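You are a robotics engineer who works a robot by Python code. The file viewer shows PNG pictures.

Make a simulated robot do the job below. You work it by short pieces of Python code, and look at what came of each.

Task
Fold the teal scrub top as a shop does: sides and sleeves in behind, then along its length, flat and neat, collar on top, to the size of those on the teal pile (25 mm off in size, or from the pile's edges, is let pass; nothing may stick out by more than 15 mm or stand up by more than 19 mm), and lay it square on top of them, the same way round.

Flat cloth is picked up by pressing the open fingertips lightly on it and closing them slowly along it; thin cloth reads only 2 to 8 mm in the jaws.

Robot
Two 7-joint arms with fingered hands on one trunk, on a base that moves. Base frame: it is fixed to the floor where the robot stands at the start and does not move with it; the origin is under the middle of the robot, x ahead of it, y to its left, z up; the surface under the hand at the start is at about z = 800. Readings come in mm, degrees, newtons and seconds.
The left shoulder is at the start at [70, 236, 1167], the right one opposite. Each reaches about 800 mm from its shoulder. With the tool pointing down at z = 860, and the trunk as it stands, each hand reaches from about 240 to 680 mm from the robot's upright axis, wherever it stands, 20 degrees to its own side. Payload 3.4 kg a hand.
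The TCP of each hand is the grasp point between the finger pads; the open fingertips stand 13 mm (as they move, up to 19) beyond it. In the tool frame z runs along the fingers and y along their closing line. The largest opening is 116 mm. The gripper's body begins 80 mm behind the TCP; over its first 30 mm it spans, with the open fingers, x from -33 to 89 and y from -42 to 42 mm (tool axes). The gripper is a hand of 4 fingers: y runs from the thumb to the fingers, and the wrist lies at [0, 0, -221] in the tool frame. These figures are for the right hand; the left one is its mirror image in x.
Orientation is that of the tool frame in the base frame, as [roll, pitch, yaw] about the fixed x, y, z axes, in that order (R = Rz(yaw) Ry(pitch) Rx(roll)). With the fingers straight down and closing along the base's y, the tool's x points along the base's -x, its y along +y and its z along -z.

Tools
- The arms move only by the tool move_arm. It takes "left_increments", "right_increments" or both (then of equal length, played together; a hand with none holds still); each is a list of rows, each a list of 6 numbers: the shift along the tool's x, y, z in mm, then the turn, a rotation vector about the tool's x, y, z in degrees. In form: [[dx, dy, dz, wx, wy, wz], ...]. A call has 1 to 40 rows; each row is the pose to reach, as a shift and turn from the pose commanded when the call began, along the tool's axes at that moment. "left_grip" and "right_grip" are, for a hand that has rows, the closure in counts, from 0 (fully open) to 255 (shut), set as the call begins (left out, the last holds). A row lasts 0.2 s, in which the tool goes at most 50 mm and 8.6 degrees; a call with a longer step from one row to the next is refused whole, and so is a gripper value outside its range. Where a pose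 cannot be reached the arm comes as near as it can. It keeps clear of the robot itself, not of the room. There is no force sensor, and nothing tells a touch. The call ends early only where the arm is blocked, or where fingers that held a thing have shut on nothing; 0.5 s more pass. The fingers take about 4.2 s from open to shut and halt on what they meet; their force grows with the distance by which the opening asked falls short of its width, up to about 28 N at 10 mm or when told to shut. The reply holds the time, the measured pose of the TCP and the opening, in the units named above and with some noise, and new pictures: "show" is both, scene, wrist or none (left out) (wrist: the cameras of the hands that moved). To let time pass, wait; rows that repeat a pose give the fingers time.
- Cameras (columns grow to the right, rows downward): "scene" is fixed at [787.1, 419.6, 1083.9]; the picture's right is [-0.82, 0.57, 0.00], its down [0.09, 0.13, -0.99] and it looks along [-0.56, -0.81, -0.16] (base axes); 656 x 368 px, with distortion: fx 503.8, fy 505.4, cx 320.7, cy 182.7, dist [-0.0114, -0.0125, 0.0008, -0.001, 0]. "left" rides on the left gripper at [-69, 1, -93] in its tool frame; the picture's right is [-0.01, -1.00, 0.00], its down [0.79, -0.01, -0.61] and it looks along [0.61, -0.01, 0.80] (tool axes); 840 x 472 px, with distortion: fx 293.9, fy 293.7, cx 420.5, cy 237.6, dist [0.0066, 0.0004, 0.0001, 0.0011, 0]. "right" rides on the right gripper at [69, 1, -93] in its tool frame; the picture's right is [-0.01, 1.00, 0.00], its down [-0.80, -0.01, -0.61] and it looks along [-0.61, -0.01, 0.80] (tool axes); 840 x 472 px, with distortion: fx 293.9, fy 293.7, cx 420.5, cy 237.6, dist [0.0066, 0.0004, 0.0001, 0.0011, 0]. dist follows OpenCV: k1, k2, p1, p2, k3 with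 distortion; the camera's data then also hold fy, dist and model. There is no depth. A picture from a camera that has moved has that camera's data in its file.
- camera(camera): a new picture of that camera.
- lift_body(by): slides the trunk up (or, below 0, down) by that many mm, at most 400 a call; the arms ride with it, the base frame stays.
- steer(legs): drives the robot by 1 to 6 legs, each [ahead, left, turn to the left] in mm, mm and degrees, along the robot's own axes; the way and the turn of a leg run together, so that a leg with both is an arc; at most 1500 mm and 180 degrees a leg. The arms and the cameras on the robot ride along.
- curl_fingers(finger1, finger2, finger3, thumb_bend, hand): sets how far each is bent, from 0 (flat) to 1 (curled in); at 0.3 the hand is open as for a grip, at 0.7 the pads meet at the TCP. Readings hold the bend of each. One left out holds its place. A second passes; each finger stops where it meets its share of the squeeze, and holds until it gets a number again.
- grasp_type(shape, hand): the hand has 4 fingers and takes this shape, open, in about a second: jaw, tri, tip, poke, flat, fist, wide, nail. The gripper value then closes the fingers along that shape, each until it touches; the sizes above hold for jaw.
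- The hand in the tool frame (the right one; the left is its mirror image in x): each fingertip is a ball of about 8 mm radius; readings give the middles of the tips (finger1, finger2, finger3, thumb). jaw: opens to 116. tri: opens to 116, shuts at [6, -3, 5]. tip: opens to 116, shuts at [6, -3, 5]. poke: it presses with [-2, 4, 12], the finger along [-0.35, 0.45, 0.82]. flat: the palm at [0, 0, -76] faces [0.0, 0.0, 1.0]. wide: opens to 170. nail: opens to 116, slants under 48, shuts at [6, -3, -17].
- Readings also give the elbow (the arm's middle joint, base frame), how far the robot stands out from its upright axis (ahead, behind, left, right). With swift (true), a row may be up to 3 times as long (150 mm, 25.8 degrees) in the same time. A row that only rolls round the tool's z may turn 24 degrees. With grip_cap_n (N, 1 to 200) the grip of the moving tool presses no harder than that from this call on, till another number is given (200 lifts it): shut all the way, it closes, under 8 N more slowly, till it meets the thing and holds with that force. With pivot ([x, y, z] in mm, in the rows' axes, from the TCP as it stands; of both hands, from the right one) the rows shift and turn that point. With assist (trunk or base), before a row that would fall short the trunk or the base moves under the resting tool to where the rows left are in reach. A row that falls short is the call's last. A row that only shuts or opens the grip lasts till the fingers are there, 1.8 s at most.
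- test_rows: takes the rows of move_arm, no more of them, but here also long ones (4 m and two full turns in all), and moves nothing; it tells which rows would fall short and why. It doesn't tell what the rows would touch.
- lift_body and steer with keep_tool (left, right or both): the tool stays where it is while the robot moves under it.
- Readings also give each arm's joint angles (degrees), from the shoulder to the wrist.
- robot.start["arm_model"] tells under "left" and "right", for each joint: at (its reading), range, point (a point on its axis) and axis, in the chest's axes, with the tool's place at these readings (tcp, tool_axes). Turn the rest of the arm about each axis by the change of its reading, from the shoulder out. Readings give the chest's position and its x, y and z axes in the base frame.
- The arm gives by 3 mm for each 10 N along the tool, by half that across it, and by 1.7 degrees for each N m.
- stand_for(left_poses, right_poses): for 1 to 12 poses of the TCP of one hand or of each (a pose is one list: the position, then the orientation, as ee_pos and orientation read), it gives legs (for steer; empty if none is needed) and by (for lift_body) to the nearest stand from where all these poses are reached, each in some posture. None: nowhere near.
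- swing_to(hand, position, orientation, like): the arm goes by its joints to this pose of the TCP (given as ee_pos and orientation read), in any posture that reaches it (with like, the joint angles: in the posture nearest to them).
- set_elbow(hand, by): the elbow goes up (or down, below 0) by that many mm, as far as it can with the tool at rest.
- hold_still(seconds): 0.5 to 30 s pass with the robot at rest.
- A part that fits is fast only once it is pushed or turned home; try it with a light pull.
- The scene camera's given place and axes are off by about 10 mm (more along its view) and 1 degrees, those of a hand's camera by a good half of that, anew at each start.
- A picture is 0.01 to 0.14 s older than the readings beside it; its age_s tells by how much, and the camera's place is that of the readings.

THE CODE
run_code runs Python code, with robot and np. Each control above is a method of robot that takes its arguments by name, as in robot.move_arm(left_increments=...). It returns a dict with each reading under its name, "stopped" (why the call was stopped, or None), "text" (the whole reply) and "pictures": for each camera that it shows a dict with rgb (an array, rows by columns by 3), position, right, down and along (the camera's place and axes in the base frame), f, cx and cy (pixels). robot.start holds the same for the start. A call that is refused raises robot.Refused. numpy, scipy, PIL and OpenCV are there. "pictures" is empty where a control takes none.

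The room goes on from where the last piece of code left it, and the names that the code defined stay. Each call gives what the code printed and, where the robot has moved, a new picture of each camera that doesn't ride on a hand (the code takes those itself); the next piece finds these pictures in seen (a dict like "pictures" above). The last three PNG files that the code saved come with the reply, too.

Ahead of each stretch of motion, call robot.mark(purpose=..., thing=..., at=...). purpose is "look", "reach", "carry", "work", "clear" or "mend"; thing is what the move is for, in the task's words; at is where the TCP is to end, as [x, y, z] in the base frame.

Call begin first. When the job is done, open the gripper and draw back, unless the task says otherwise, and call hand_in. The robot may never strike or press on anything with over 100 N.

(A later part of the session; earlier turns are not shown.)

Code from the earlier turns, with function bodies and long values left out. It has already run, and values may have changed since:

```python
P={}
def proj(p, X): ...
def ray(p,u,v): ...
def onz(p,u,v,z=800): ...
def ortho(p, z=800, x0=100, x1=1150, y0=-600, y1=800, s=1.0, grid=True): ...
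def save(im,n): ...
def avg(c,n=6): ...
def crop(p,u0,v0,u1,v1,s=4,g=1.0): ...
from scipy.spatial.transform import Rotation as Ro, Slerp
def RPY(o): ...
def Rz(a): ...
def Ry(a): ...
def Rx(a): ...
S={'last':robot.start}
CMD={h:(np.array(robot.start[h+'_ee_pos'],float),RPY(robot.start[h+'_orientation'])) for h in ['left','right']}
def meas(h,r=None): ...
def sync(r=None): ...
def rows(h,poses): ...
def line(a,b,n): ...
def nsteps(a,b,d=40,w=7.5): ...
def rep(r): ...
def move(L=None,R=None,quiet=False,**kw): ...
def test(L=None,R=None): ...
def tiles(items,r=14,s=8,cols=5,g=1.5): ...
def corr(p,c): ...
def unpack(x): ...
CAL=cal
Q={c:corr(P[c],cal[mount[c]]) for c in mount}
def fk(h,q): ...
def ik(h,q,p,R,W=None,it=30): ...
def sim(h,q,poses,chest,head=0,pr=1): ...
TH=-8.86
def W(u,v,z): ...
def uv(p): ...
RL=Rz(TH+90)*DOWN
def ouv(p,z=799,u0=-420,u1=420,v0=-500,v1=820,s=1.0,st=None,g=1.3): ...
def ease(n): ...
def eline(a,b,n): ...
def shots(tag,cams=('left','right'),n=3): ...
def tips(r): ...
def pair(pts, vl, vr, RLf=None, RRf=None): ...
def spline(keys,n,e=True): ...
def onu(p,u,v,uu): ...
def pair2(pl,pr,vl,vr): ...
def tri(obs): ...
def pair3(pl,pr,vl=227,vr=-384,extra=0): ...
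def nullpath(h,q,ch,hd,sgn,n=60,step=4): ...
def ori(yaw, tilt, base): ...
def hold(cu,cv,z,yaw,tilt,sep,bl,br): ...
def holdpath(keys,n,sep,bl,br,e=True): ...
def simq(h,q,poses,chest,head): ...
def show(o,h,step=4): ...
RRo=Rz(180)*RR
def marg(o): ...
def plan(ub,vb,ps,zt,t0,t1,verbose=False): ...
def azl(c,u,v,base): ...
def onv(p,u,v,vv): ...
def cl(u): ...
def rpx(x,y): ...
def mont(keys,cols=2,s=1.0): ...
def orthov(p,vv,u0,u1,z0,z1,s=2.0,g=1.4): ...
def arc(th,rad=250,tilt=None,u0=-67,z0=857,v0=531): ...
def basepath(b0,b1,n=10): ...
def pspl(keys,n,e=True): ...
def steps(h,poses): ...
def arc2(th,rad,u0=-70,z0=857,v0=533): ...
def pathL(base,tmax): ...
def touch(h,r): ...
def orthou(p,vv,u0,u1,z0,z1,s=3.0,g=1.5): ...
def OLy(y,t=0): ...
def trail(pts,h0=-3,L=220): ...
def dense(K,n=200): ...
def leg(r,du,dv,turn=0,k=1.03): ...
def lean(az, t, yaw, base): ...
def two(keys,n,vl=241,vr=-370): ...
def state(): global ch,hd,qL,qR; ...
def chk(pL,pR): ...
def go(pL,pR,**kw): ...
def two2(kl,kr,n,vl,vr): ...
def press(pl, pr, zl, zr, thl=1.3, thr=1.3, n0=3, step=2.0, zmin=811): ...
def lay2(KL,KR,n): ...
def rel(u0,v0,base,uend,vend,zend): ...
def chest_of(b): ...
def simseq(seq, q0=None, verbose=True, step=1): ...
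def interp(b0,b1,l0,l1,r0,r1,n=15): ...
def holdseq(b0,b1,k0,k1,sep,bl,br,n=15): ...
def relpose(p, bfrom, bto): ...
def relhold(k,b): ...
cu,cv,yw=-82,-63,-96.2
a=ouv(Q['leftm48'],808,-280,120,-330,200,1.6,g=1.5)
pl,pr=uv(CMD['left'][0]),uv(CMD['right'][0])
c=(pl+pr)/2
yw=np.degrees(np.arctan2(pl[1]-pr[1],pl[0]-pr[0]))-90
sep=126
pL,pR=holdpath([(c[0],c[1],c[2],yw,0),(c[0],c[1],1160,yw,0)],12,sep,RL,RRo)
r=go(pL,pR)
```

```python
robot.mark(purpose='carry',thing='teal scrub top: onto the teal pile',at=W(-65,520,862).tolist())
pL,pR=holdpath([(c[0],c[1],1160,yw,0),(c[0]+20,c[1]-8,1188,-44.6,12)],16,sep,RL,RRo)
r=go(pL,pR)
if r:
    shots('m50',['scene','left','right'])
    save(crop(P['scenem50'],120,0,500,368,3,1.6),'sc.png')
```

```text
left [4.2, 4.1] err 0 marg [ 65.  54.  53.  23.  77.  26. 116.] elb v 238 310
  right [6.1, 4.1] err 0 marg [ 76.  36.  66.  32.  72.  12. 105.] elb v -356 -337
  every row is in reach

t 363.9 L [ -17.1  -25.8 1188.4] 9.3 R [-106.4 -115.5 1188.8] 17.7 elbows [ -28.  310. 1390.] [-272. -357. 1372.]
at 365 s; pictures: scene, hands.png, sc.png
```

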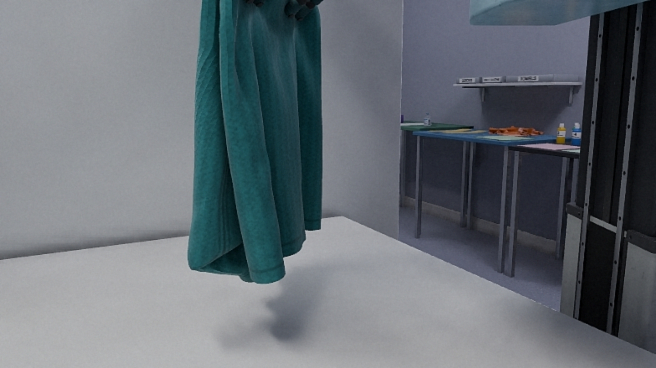

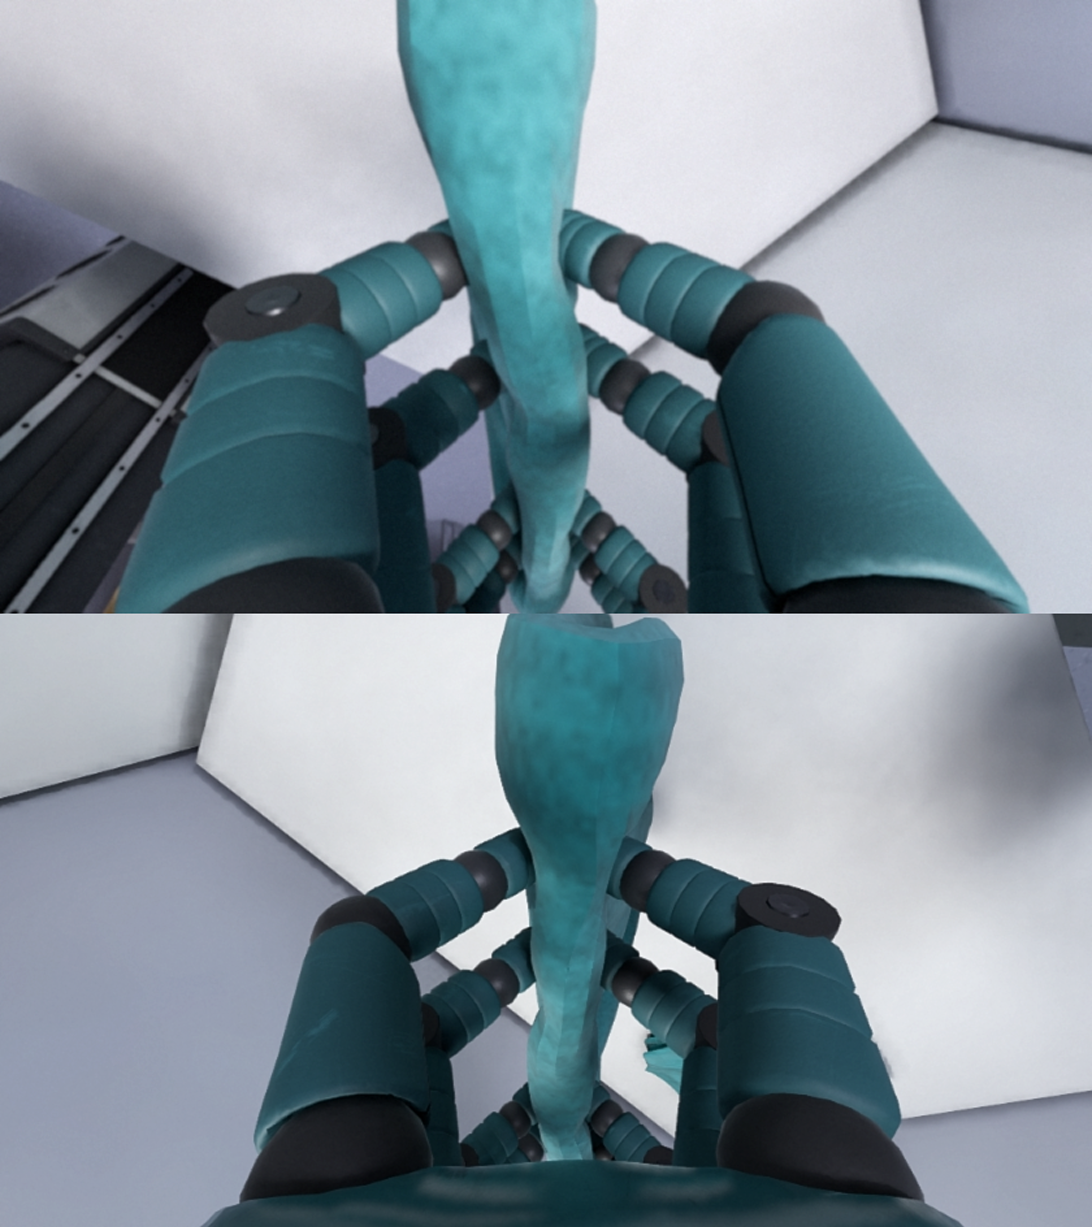

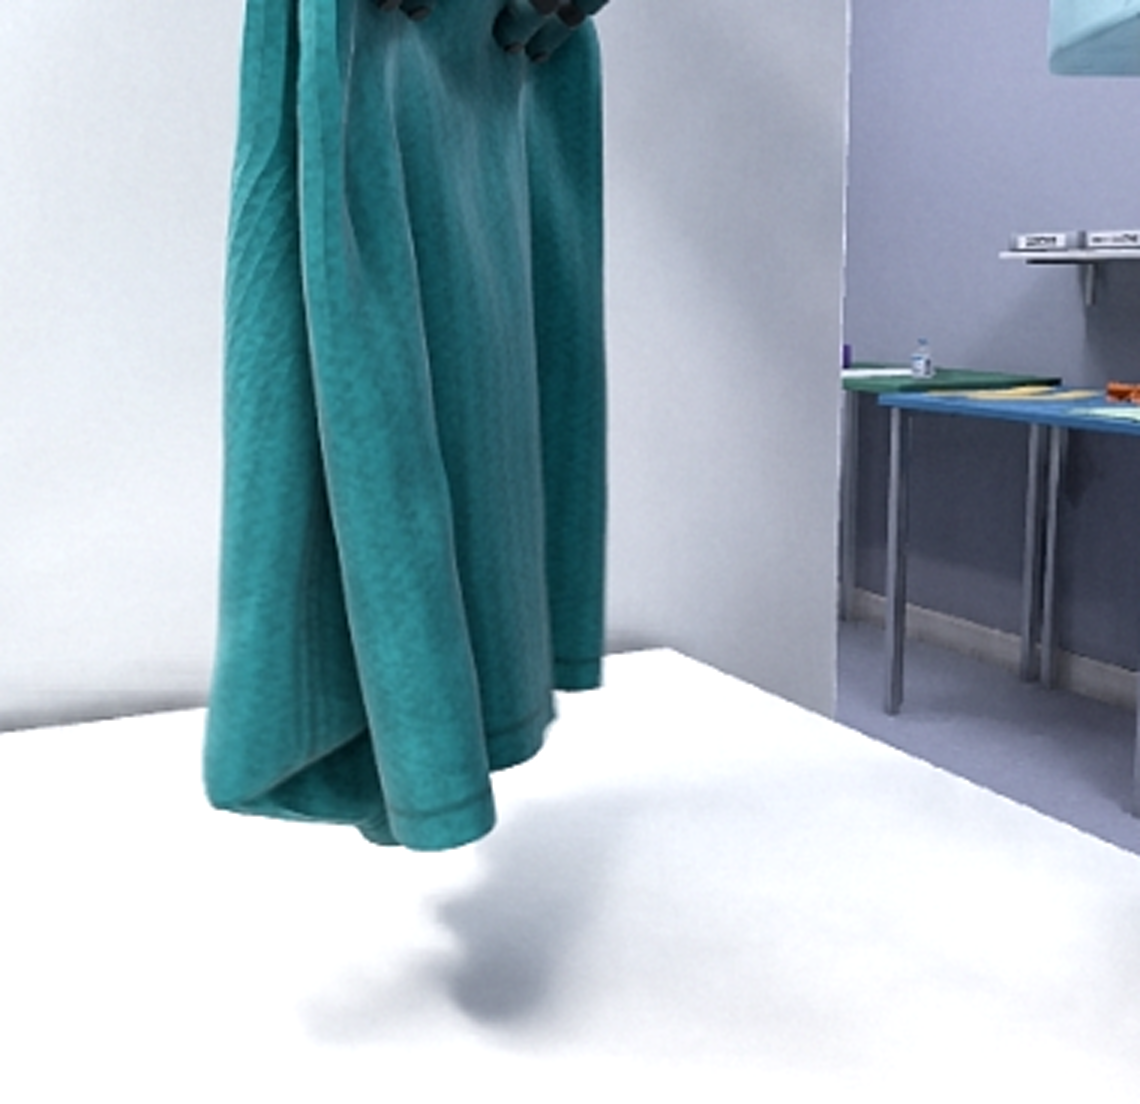

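```python
bl=RL*Ro.from_euler('y',-4,degrees=True); br=RRo*Ro.from_euler('y',1.5,degrees=True)
k=(c[0]+20,c[1]-8,1188,-44.6,12)
l,r_=hold(*k,sep+1,bl,br)
print(uv(l[0]+l[1].apply([0,0,100]))-uv(l[0]),uv(r_[0]+r_[1].apply([0,0,100]))-uv(r_[0]))
r=go(eline(CMD['left'],l,3),eline(CMD['right'],r_,3))
if r:
    P['scenem51']=avg('scene',3); Q['scenem51']=corr(P['scenem51'],CAL['scene'])
    save(np.hstack([crop(P['scenem50'],170,0,350,368,3,1.7),crop(P['scenem51'],170,0,350,368,3,1.7)]),'sc.png')
```

```text
[ 19.66576457  -9.59617881 -97.57648823] [ 12.96075858 -16.45744718 -97.7812414 ]
  left [0.2, 1.6] err 0 marg [ 64.  66.  53.  23.  75.  28. 114.] elb v 298 306
  right [0.2, 0.6] err 0 marg [ 73.  40.  63.  32.  76.  14. 105.] elb v -355 -352
  every row is in reach

t 366.0 L [ -17.2  -25.2 1188.6] 9.3 R [-106.9 -115.9 1188.6] 17.7 elbows [ -27.  300. 1396.] [-269. -354. 1373.]
at 366 s; pictures: scene, sc.png
```

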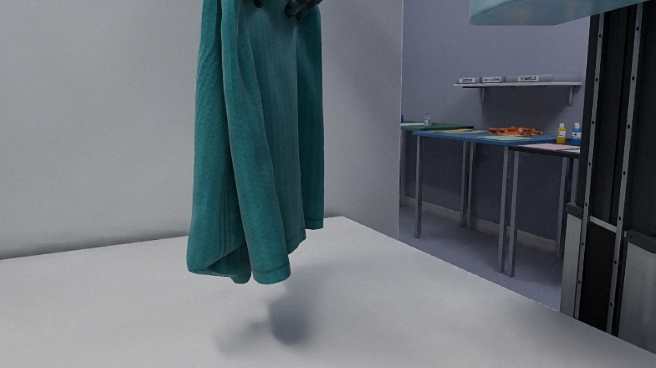

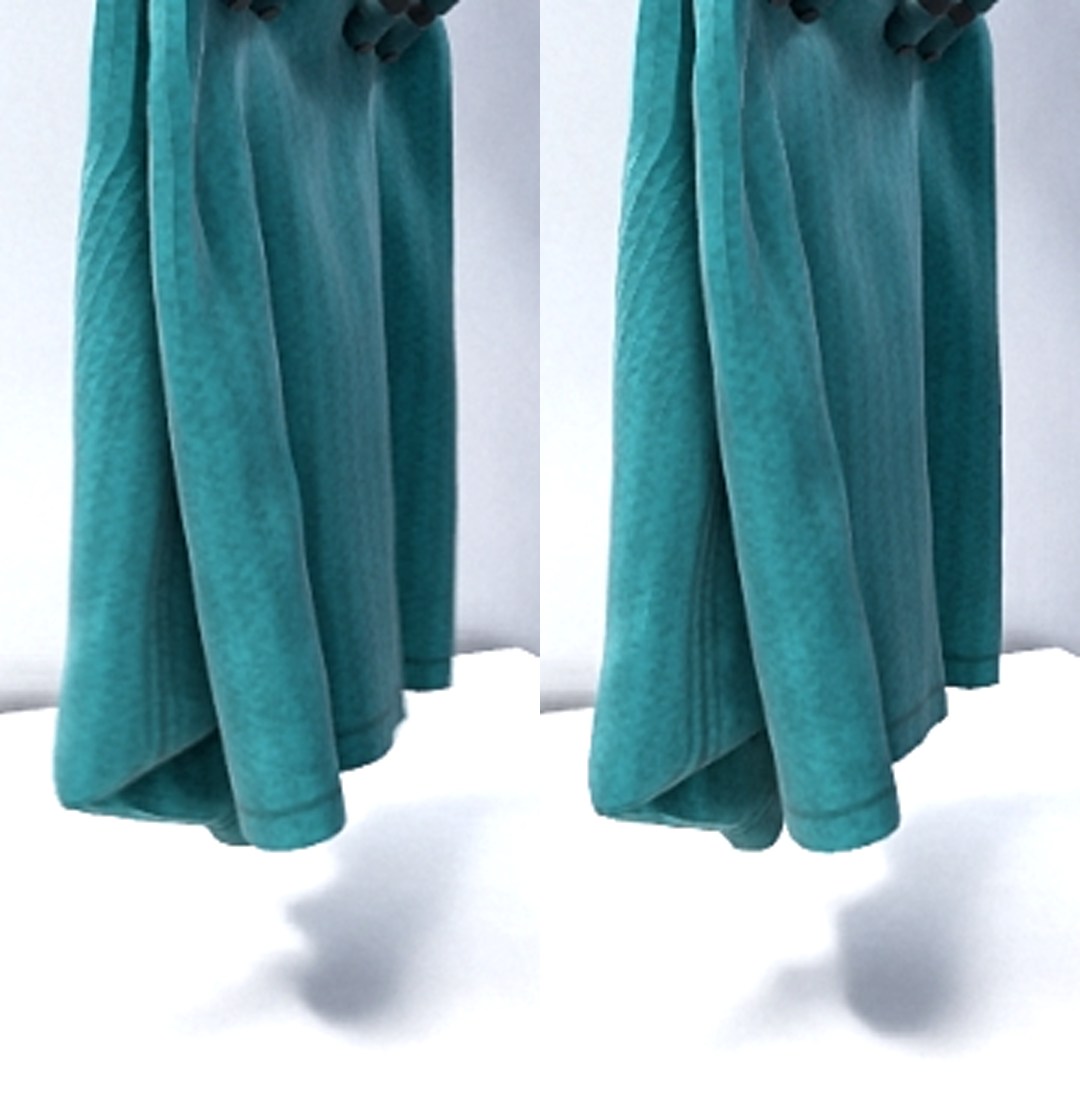

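```python
r=S['last']
bx=uv(np.array(list(r['robot x, y, heading'][:2])+[0])); hr=r['robot x, y, heading'][2]-TH
lg=leg(r,-431-bx[0],262-bx[1],17-hr); print(bx,hr,lg)
r=robot.steer(legs=[lg]); S['last']=r; sync(r)
print(r['stopped'],r['text'].split('time:')[0], uv(np.array(list(r['robot x, y, heading'][:2])+[0])),r['robot x, y, heading'][2]-TH)
print(uv(np.array(r['left_ee_pos'])),uv(np.array(r['right_ee_pos'])),r['left_opening'],r['right_opening'],uv(np.array(r['left_elbow'])),uv(np.array(r['right_elbow'])))
shots('m52',['scene','left','right'])
a=ouv(Q['leftm52'],829,-160,320,300,720,1.6,g=1.5)
c_=ouv(Q['rightm52'],829,-160,320,300,720,1.6,g=1.7)
save(np.hstack([a,c_]),'o.png')
```

```text
[-448.79493665   52.19918427    0.        ] -25.240000000000002 [2.5977497494389916, 204.4049798140523, 42.24]
None  [-432.59117392  250.1570032     0.        ] 16.759999999999998
[ -59.6839872   482.86920763 1188.6       ] [ -65.21011052  356.00427172 1188.4       ] 9.1 17.3 [-284.3712765   719.89096195 1395.        ] [ -27.78287889   73.7002825  1373.        ]
at 370 s; pictures: scene, hands.png, o.png
```

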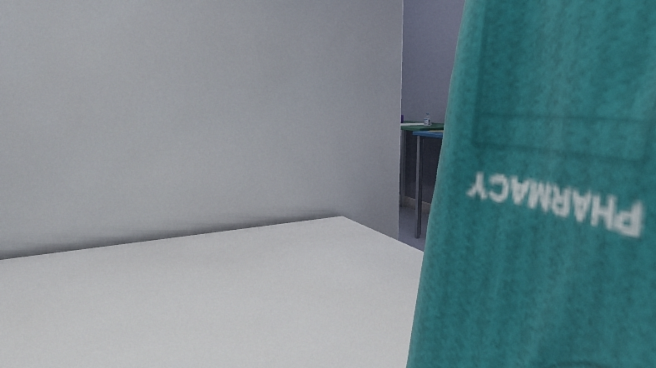

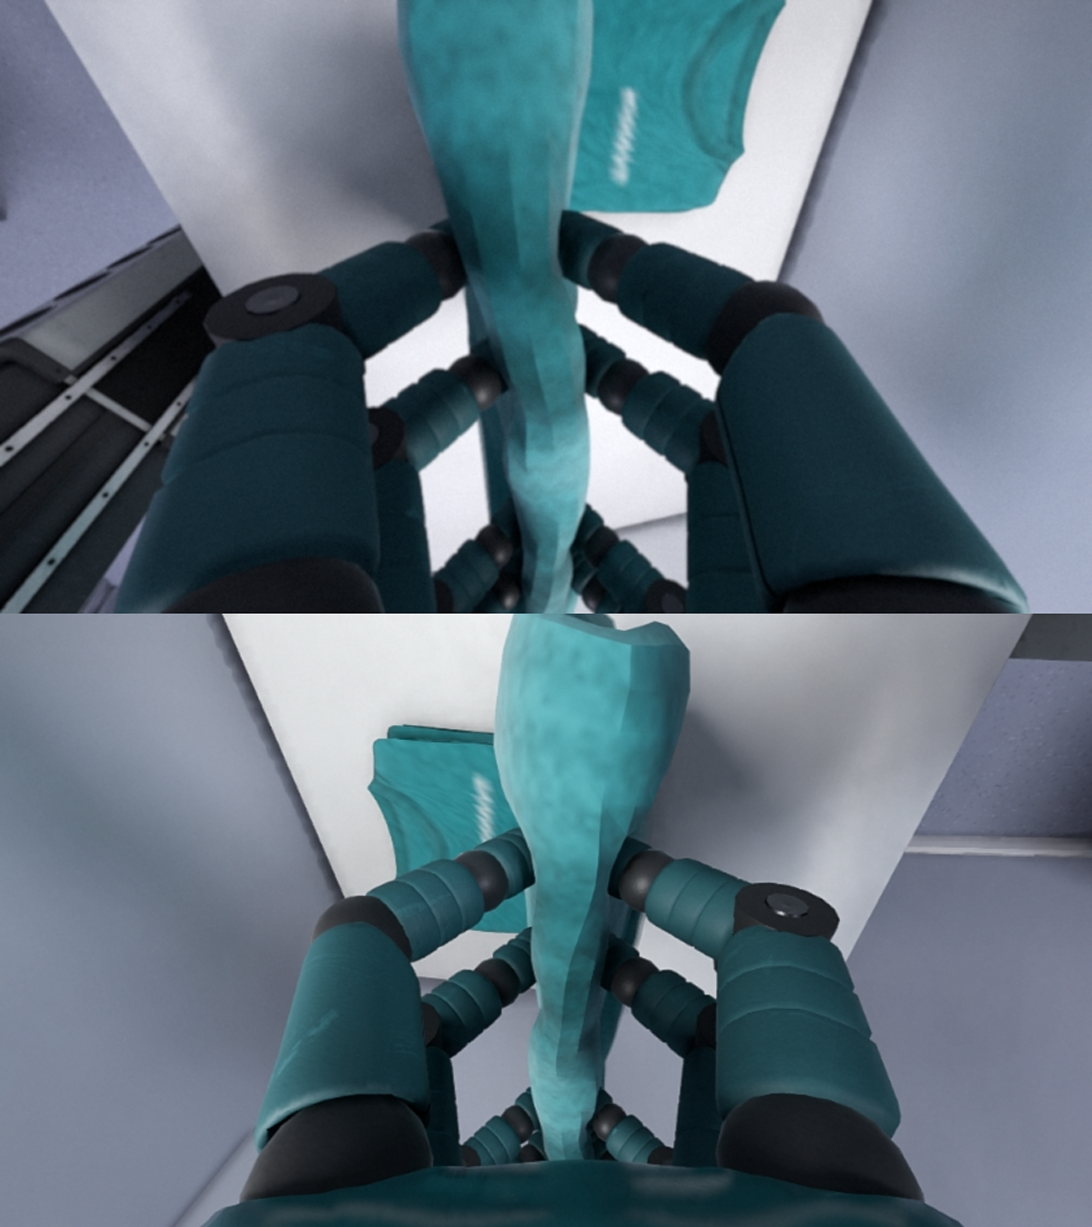

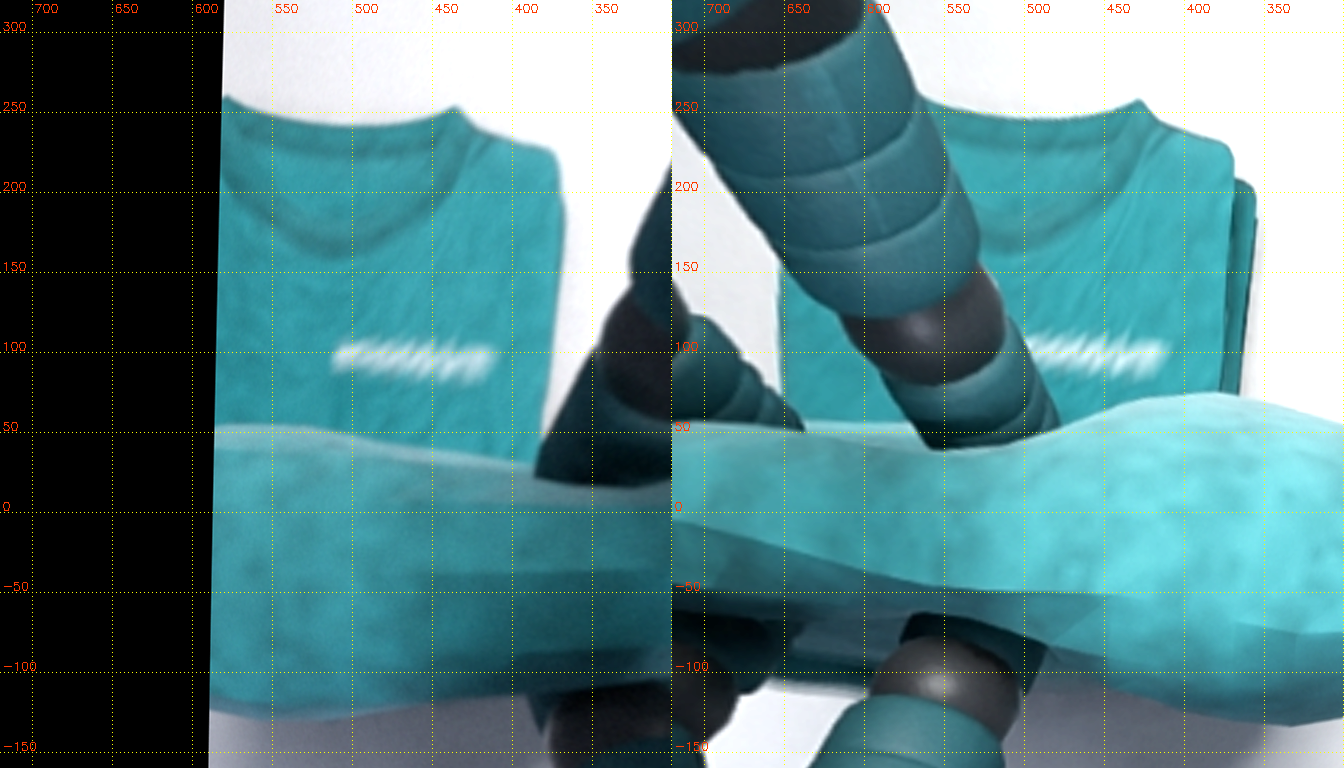

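```python
pl,pr=uv(CMD['left'][0]),uv(CMD['right'][0]); c=(pl+pr)/2; yw=np.degrees(np.arctan2(pl[1]-pr[1],pl[0]-pr[0]))-90; print(c,yw)
sep=127
bl=RL*Ro.from_euler('y',-2.5,degrees=True); br=RRo*Ro.from_euler('y',1,degrees=True)
pL,pR=holdpath([(c[0],c[1],c[2],yw,12),(110,485,1196,-2.4,38),(286,510,1188,-2.2,64)],16,sep,bl,br)
LAY=[(286,510,1188,-2.2,64),(250,511,1150,-2.2,62),(150,514,1058,-2.2,57),(40,518,960,-2.2,51),(-40,521,893,-2.2,47),(-68,522,874,-2.2,45)]
qL2,qR2=holdpath(LAY,18,sep,bl,br)
print(chk(pL+qL2,pR+qR2))
```

```text
[ -62.44704886  419.43673967 1188.5       ] -2.494176310409941
  left [32.8, 4.1] err 17 marg [ 45.  43.  51.  24.   0.  30. 101.] elb v 565 730
  right [32.8, 4.1] err 0 marg [69.  0. 22. 35. 77. 14. 82.] elb v 75 225
  left hand would fall short: row 27, 28, 29, 30 (row 27: joint 5 at its end (1 is at the shoulder); short by 8.0 mm and 0.0 degrees; another posture of the arm reaches the last pose; with assist the robot looks for a place from which the rows are in reach)
right hand would fall short: row 33, 34 (row 33: the arm would meet the robot's body; short by 5.0 mm and 0.0 degrees; the last pose is in reach with the trunk moved by -50.0 mm; with assist the robot looks for a place from which the rows are in reach)
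left fingertips at the last pose, as now bent (base frame): [[562.0, 544.0, 858.0], [559.0, 506.0, 863.0], [570.0, 504.0, 877.0], [574.0, 541.0, 873.0]]
right fingertips at the last pose, as 
False
at 373 s; pictures: scene
```

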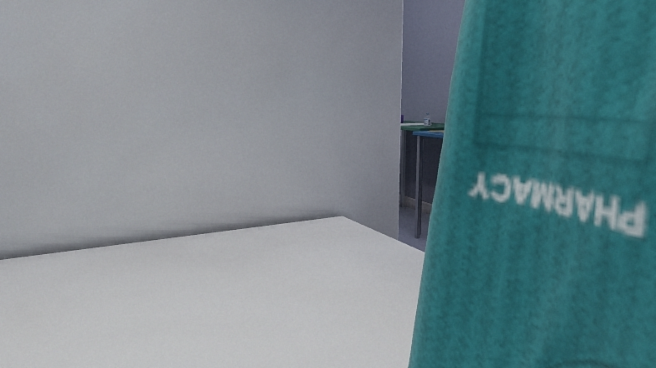

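```python
for tl in [(64,60,52,44,41,40),(62,56,46,38,36,36),(62,56,46,40,42,44),(60,54,42,34,34,34)]:
    pL,pR=holdpath([(c[0],c[1],c[2],yw,12),(110,485,1196,-2.4,38),(286,510,1188,-2.2,tl[0])],16,sep,bl,br)
    LAY=[k[:4]+(t,) for k,t in zip([(286,510,1188,-2.2,64),(250,511,1150,-2.2,62),(150,514,1058,-2.2,57),(40,518,960,-2.2,51),(-40,521,893,-2.2,47),(-70,522,870,-2.2,45)],tl)]
    qL2,qR2=holdpath(LAY,18,sep,bl,br)
    e1,e2=holdpath([LAY[-1],(-110,523,880,-2.2,tl[-1]-6),(-135,523,930,-2.2,tl[-1]-20)],6,sep,bl,br)
    print(tl,test(pL+qL2+e1,pR+qR2+e2)['text'].split('left fingertips')[0][:500])
```

```text
(64, 60, 52, 44, 41, 40) left hand would fall short: row 31, 32, 33, 34, 35 (row 31: joint 5 at its end (1 is at the shoulder); short by 3.0 mm and 0.0 degrees; another posture of the arm reaches the last pose; with assist the robot looks for a place from which the rows are in reach)

(62, 56, 46, 38, 36, 36) every row is in reach

(62, 56, 46, 40, 42, 44) left hand would fall short: row 32, 33 (row 32: joint 5 at its end (1 is at the shoulder); short by 22.0 mm and 1.0 degrees; another posture of the arm reaches the last pose; with assist the robot looks for a place from which the rows are in reach)
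right hand would fall short: row 34, 35, 36 (row 34: the arm would meet the robot's body; short by 13.0 mm and 1.0 degrees; another posture of the arm reaches the last pose; with assist the robot looks for a place from which the rows are in reach)

(60, 54, 42, 34, 34, 34) every row is in reach
at 373 s; pictures: scene
```

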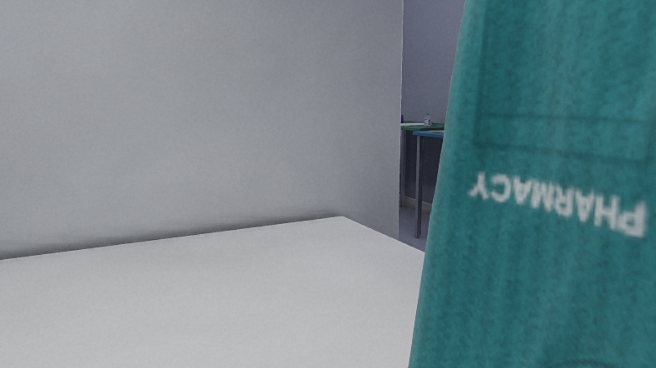

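```python
pL,pR=holdpath([(c[0],c[1],c[2],yw,12),(110,485,1196,-2.4,38),(286,510,1188,-2.2,62)],16,sep,bl,br)
r=go(pL,pR)
if r:
    shots('m53',['left','right'])
```

```text
left [27.8, 3.9] err 0 marg [ 65.  44.  51.  24.  37.  30. 116.] elb v 643 727
  right [27.8, 3.9] err 0 marg [69. 10. 38. 33. 77. 14. 79.] elb v 75 203
  every row is in reach

t 377.1 L [ 288.1  576.3 1187.8] 6.1 R [ 283.4  449.6 1188.4] 14.1 elbows [-206.  647. 1320.] [ -71.  200. 1338.]
at 378 s; pictures: scene, hands.png
```

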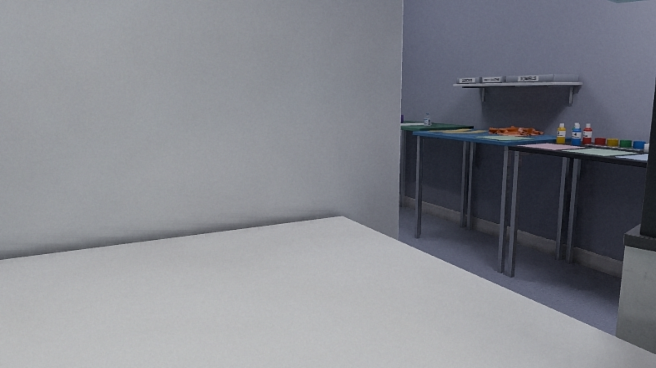

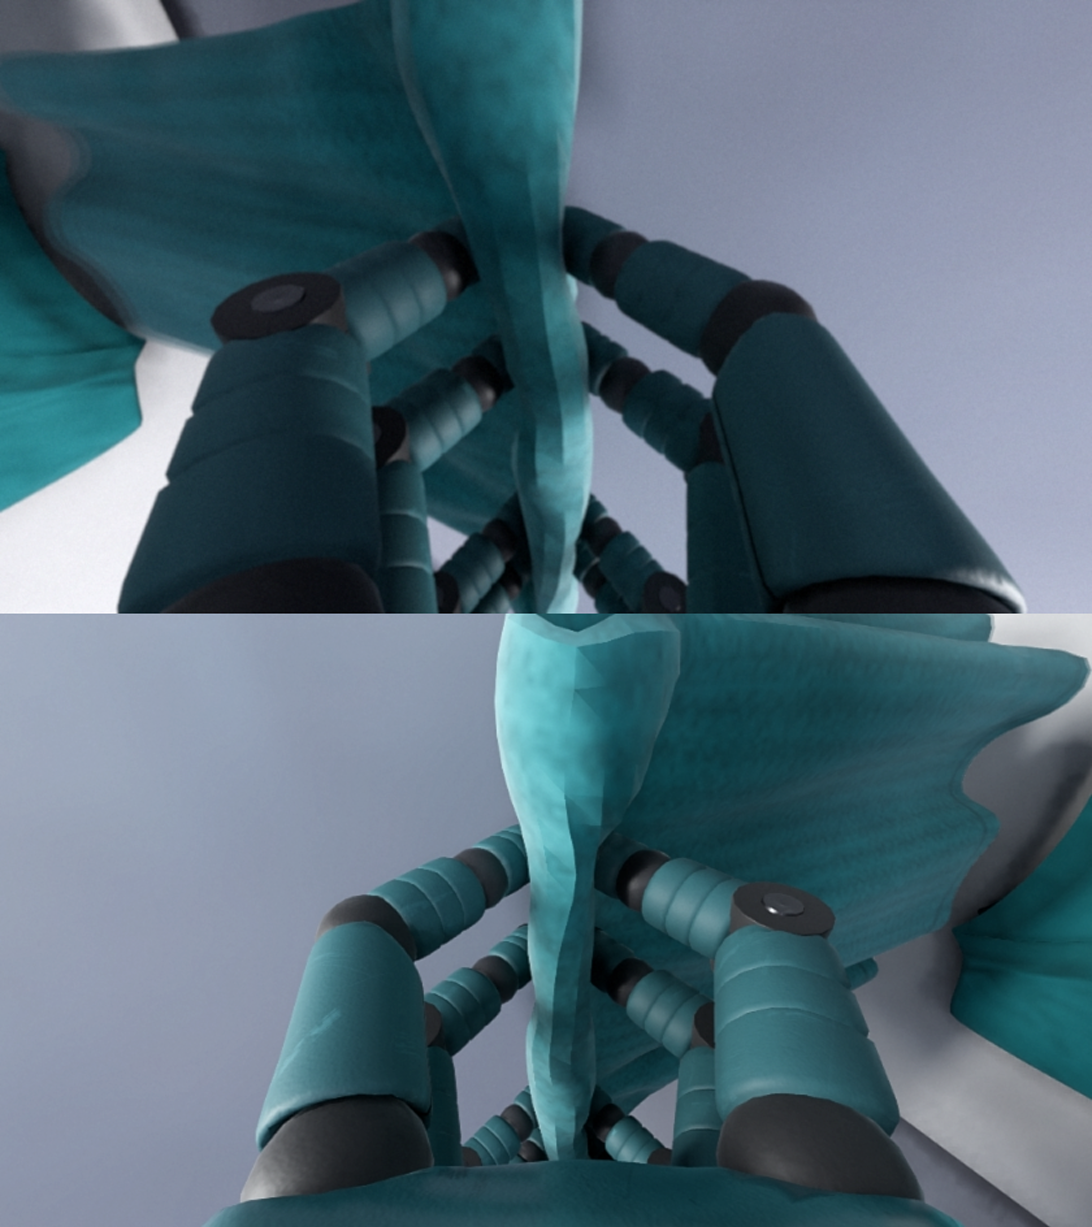

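```python
X,e=tri([(Q['leftm53'],47/1.3,215/1.3),(Q['rightm53'],999/1.3,(828-614)/1.3)]); print(uv(X),e)
zz=uv(X)[2]
for p,pts in ((Q['leftm53'],[(0,70),(77,150),(47,215),(135,325)]),(Q['rightm53'],[(1088,52),(962,170),(999,214),(950,311),(877,355),(992,10)])):
    print([uv(onz(p,x/1.3,y/1.3,zz)).round() for x,y in pts])
a=ouv(Q['leftm53'],zz,150,420,330,700,1.8,g=2.0)
c_=ouv(Q['rightm53'],zz,150,420,330,700,1.8,g=1.7)
save(np.hstack([a,c_]),'o.png')
```

```text
[286.79472361 519.72513748 735.99370551] [array([15.1, -1.7]), array([12.2,  3.7])]
[array([307., 617., 736.]), array([316., 562., 736.]), array([276., 522., 736.]), array([274., 411., 736.])]
[array([307., 402., 736.]), array([336., 490., 736.]), array([297., 519., 736.]), array([287., 616., 736.]), array([318., 698., 736.]), array([372., 373., 736.])]
at 378 s; pictures: o.png
```

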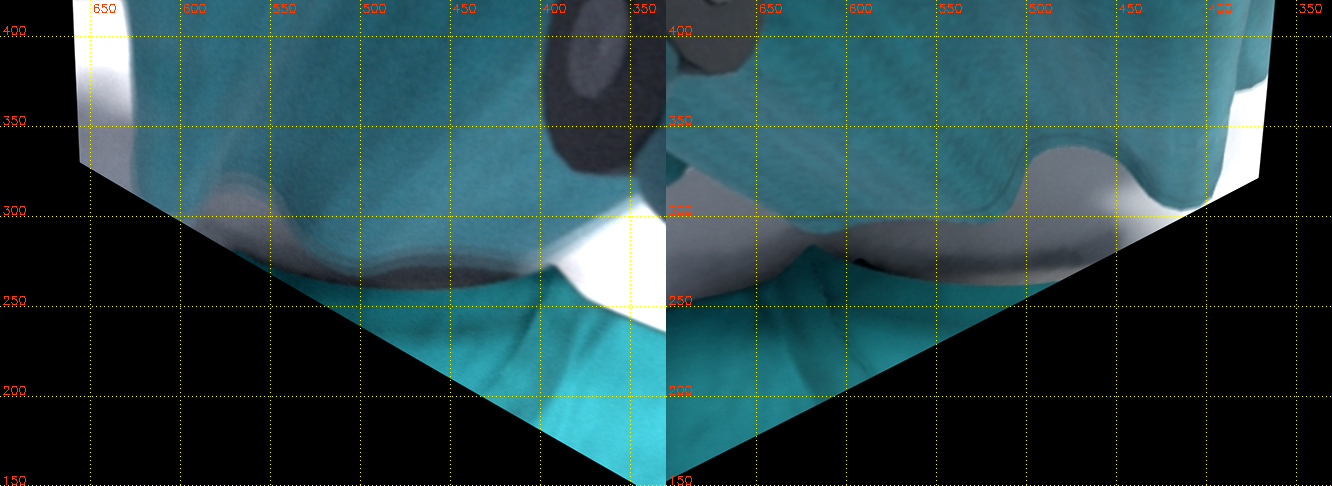

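```python
LAY=[(286,510,1188,-2.2,62),(284,510,1162,-2.2,62),(272,510,1143,-2.2,59),(245,511,1120,-2.2,55),(150,514,1042,-2.2,46),(40,518,953,-2.2,38),(-20,520,907,-2.2,36)]
pL,pR=holdpath(LAY,22,sep,bl,br)
r=go(pL,pR)
if r:
    shots('m54',['left','right'])
    a=ouv(Q['leftm54'],845,-140,320,310,720,1.6,g=1.6)
    c_=ouv(Q['rightm54'],845,-140,320,310,720,1.6,g=1.6)
    save(np.hstack([a,c_]),'o.png')
```

```text
left [24.1, 2.4] err 0 marg [ 85.  44.  43.  37.   4.  72. 102.] elb v 645 745
  right [24.1, 2.4] err 0 marg [ 80.  10.  31.  35. 119.  34.  81.] elb v 176 203
  every row is in reach

t 385.1 L [-18.4 585.4 906.5] 5.7 R [-23.4 458.7 907. ] 12.5 elbows [-353.  744. 1247.] [-100.  201. 1227.]
at 386 s; pictures: scene, hands.png, o.png
```

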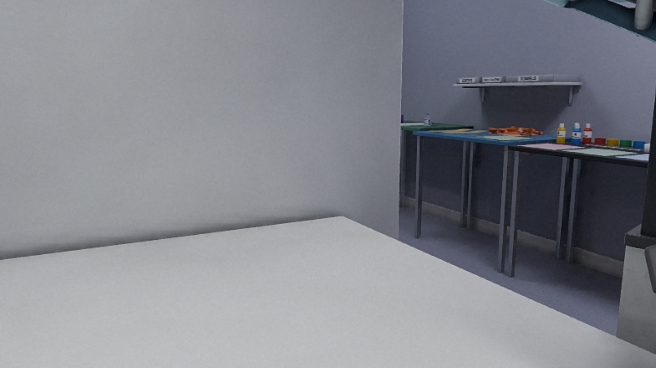

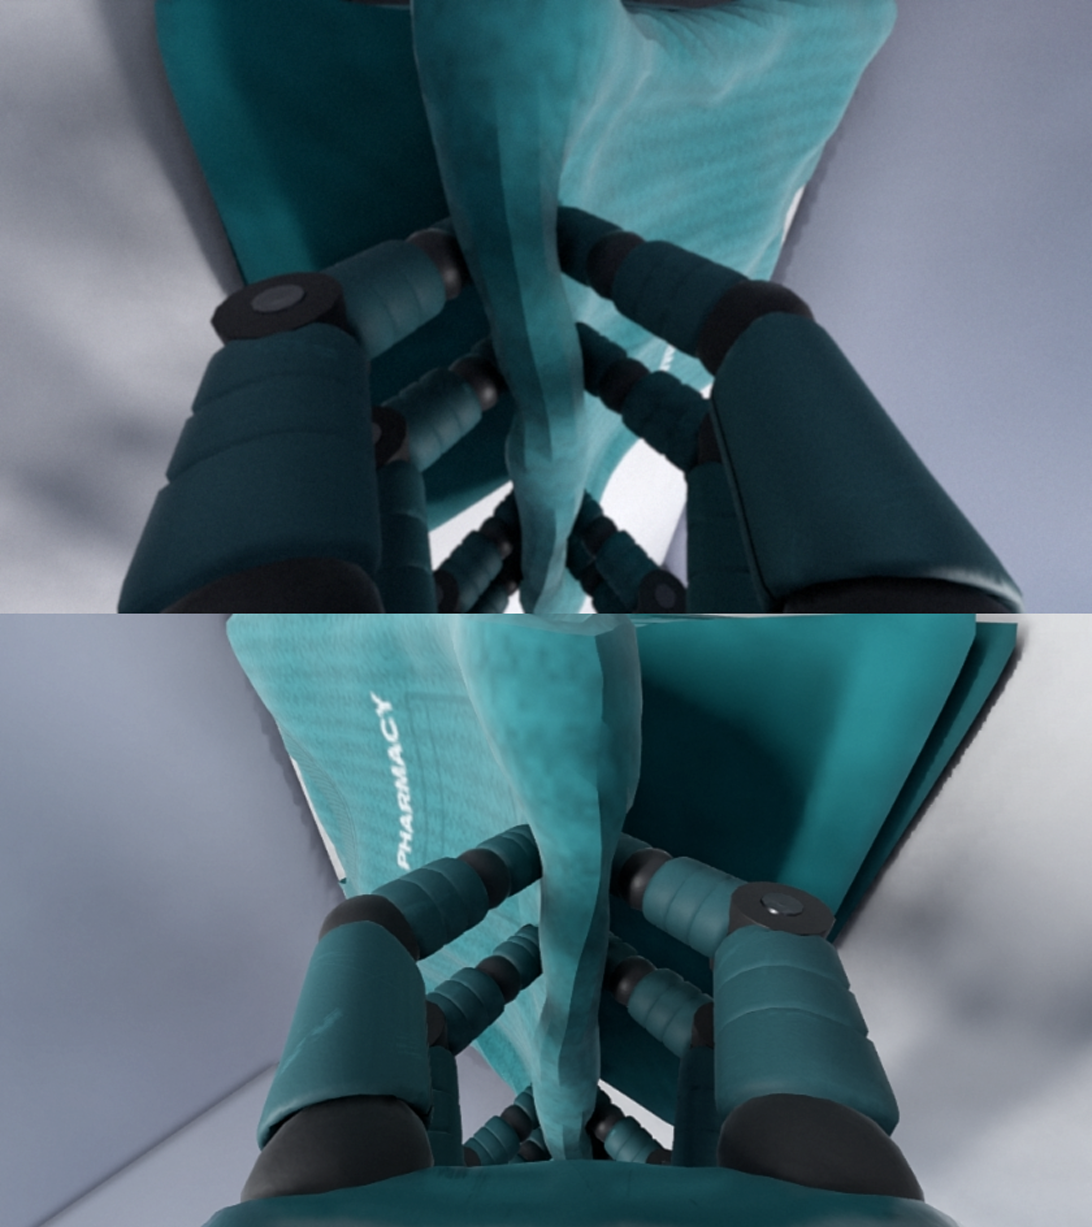

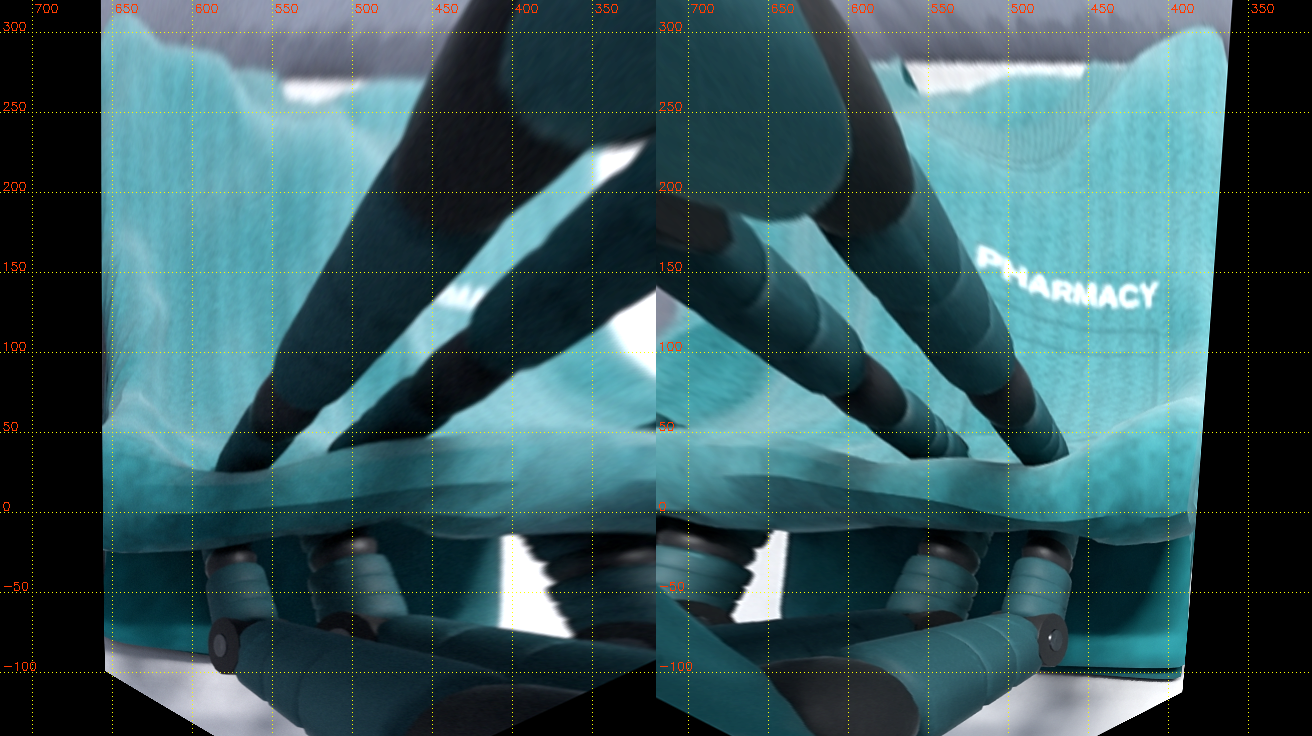

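```python
pL,pR=holdpath([(-20,520,907,-2.2,36),(-45,521,888,-2.2,36),(-69,521,873,-2.2,36)],6,sep,bl,br)
r=go(pL,pR)
if r:
    print(touch('left',r),touch('right',r),r['left_fingertips'],r['right_fingertips'])
    shots('m55',['left','right'])
    a=ouv(Q['leftm55'],840,-140,320,310,720,1.6,g=1.6)
    c_=ouv(Q['rightm55'],840,-140,320,310,720,1.6,g=1.6)
    save(np.hstack([a,c_]),'o.png')
```

```text
left [12.1, 0.0] err 14 marg [ 99.  78.  43.  34.   0.  72. 100.] elb v 738 746
  right [12.1, 0.0] err 0 marg [103.   5.  27.  64. 123.  34. 113.] elb v 202 213
  every row is in reach

t 391.1 L [-68.7 587.9 872.2] 5.7 R [-72.6 458.9 873.4] 12.5 elbows [-493.  647. 1112.] [-129.  205. 1189.]
(-0.8, [2.6, 0.4, -0.5, 3.3], 5.7) (0.4, [1.6, 2.3, 2.9, 2.0], 12.5) [[-19.1, 18.6, 2.6], [19.4, 12.1, 0.4], [19.2, -5.4, -0.5], [-17.8, 0.5, 3.3]] [[19.3, 11.1, 1.6], [-19.0, 12.6, 2.3], [-18.9, -7.0, 2.9], [19.2, -8.6, 2.0]]
at 392 s; pictures: scene, hands.png, o.png
```

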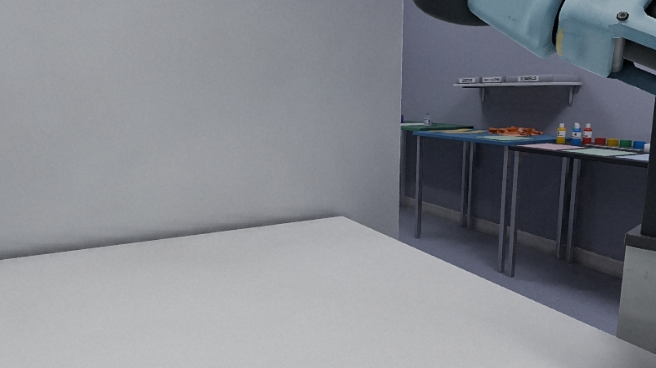

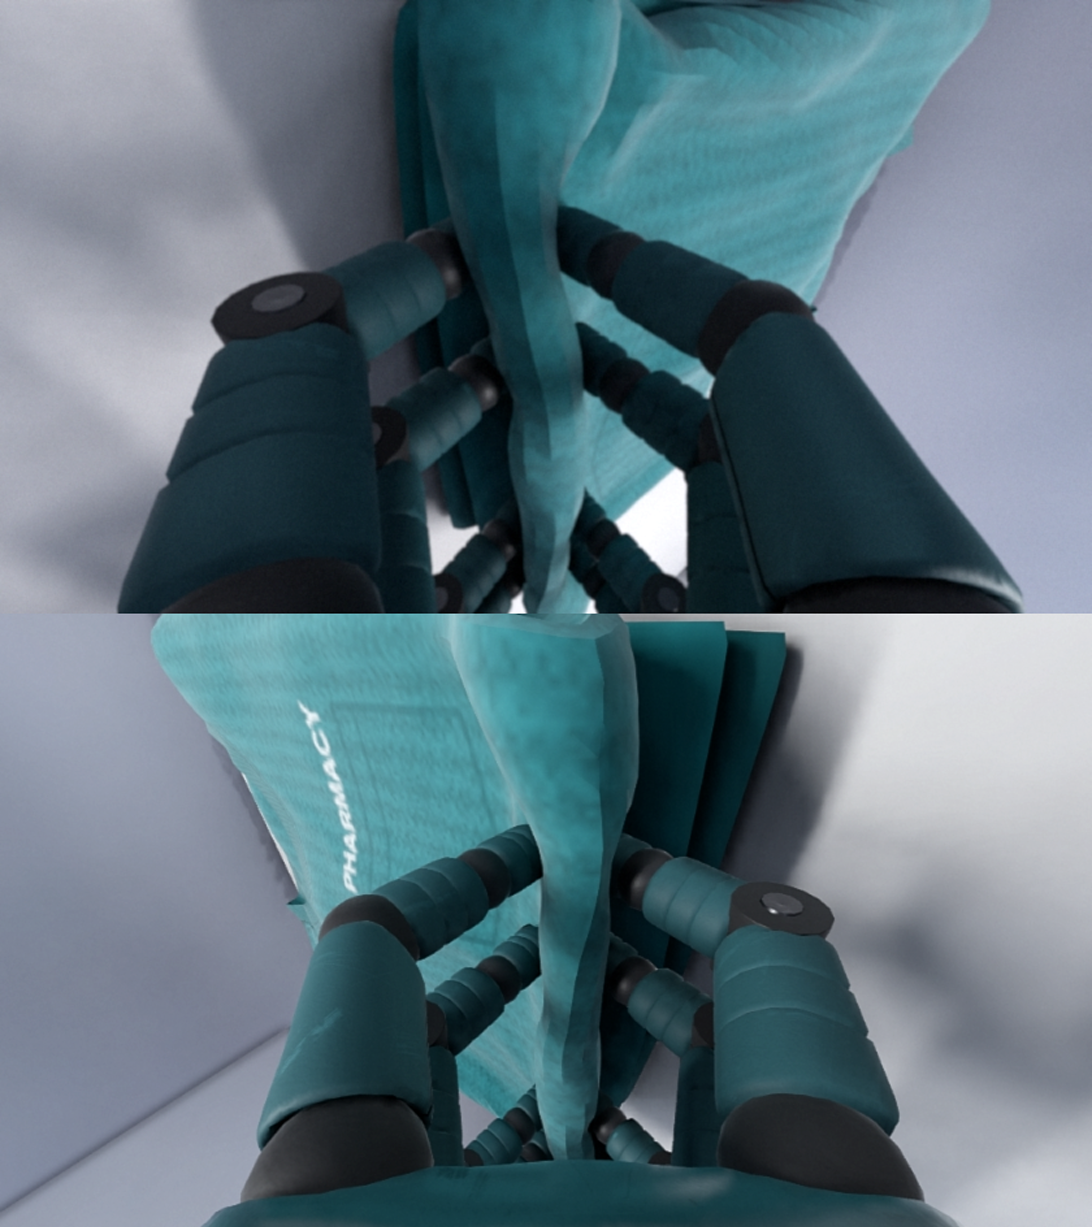

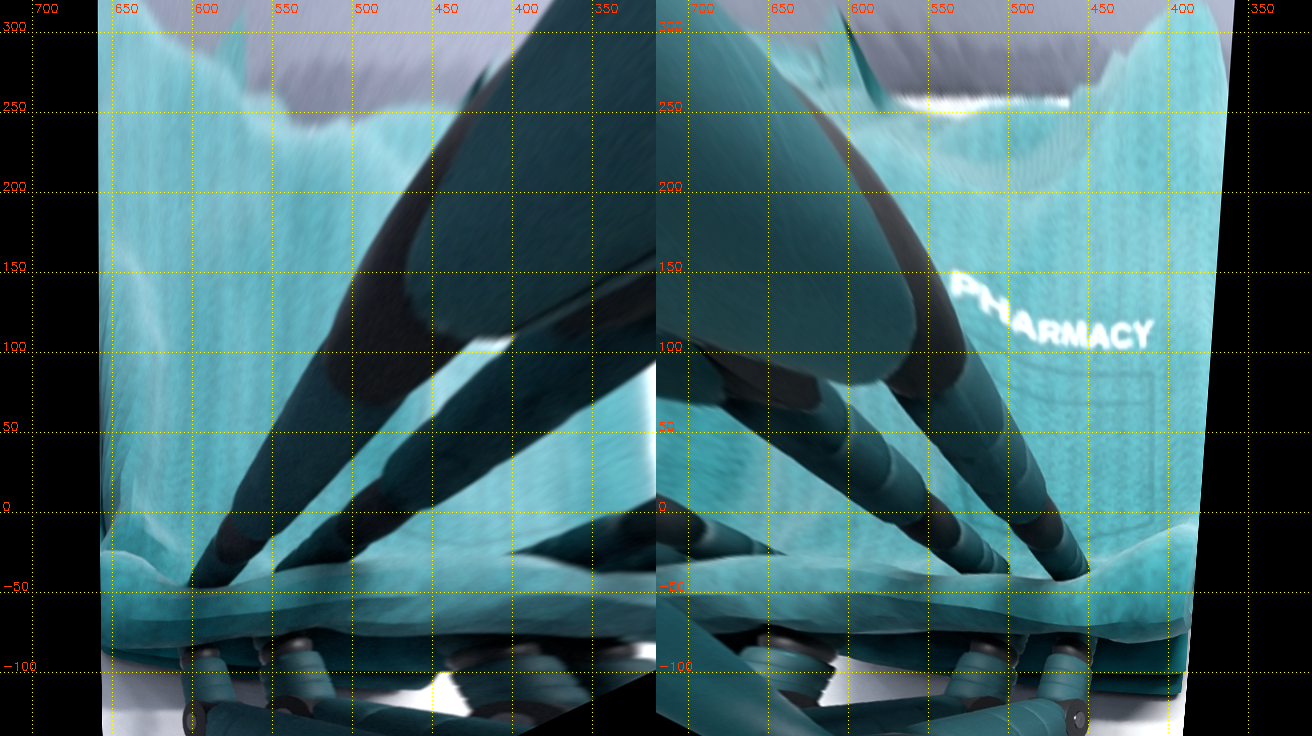

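```python
for z in (825,835):
    print(z,'m54',[uv(onz(Q['rightm54'],x/1.3,y/1.3,zz)).round() for x,y,zz in [(974,3,z),(1017,10,z-14)]])
    print(z,'m55',[uv(onz(Q['rightm55'],x/1.3,y/1.3,zz)).round() for x,y,zz in [(724,8,z),(785,19,z-14)]])
X,e=tri([(Q['rightm54'],1017/1.3,10/1.3),(Q['rightm55'],785/1.3,19/1.3)]); print(uv(X),e)
a=ouv(Q['leftm54'],820,-150,-30,370,680,3,g=2.4); b=ouv(Q['leftm55'],820,-150,-30,370,680,3,g=2.4)
a2=ouv(Q['rightm54'],820,-150,-30,370,680,3,g=2.0); b2=ouv(Q['rightm55'],820,-150,-30,370,680,3,g=2.0)
save(np.vstack([a,b,a2,b2]),'o.png')
```

```text
825 m54 [array([-97., 390., 825.]), array([-107.,  392.,  811.])]
825 m55 [array([-95., 389., 825.]), array([-108.,  392.,  811.])]
835 m54 [array([-96., 390., 835.]), array([-106.,  392.,  821.])]
835 m55 [array([-98., 389., 835.]), array([-109.,  392.,  821.])]
[-107.41802723  391.86770051  809.5832044 ] [array([ 0.3, -0.6]), array([-0.2,  0.6])]
at 392 s; pictures: o.png
```

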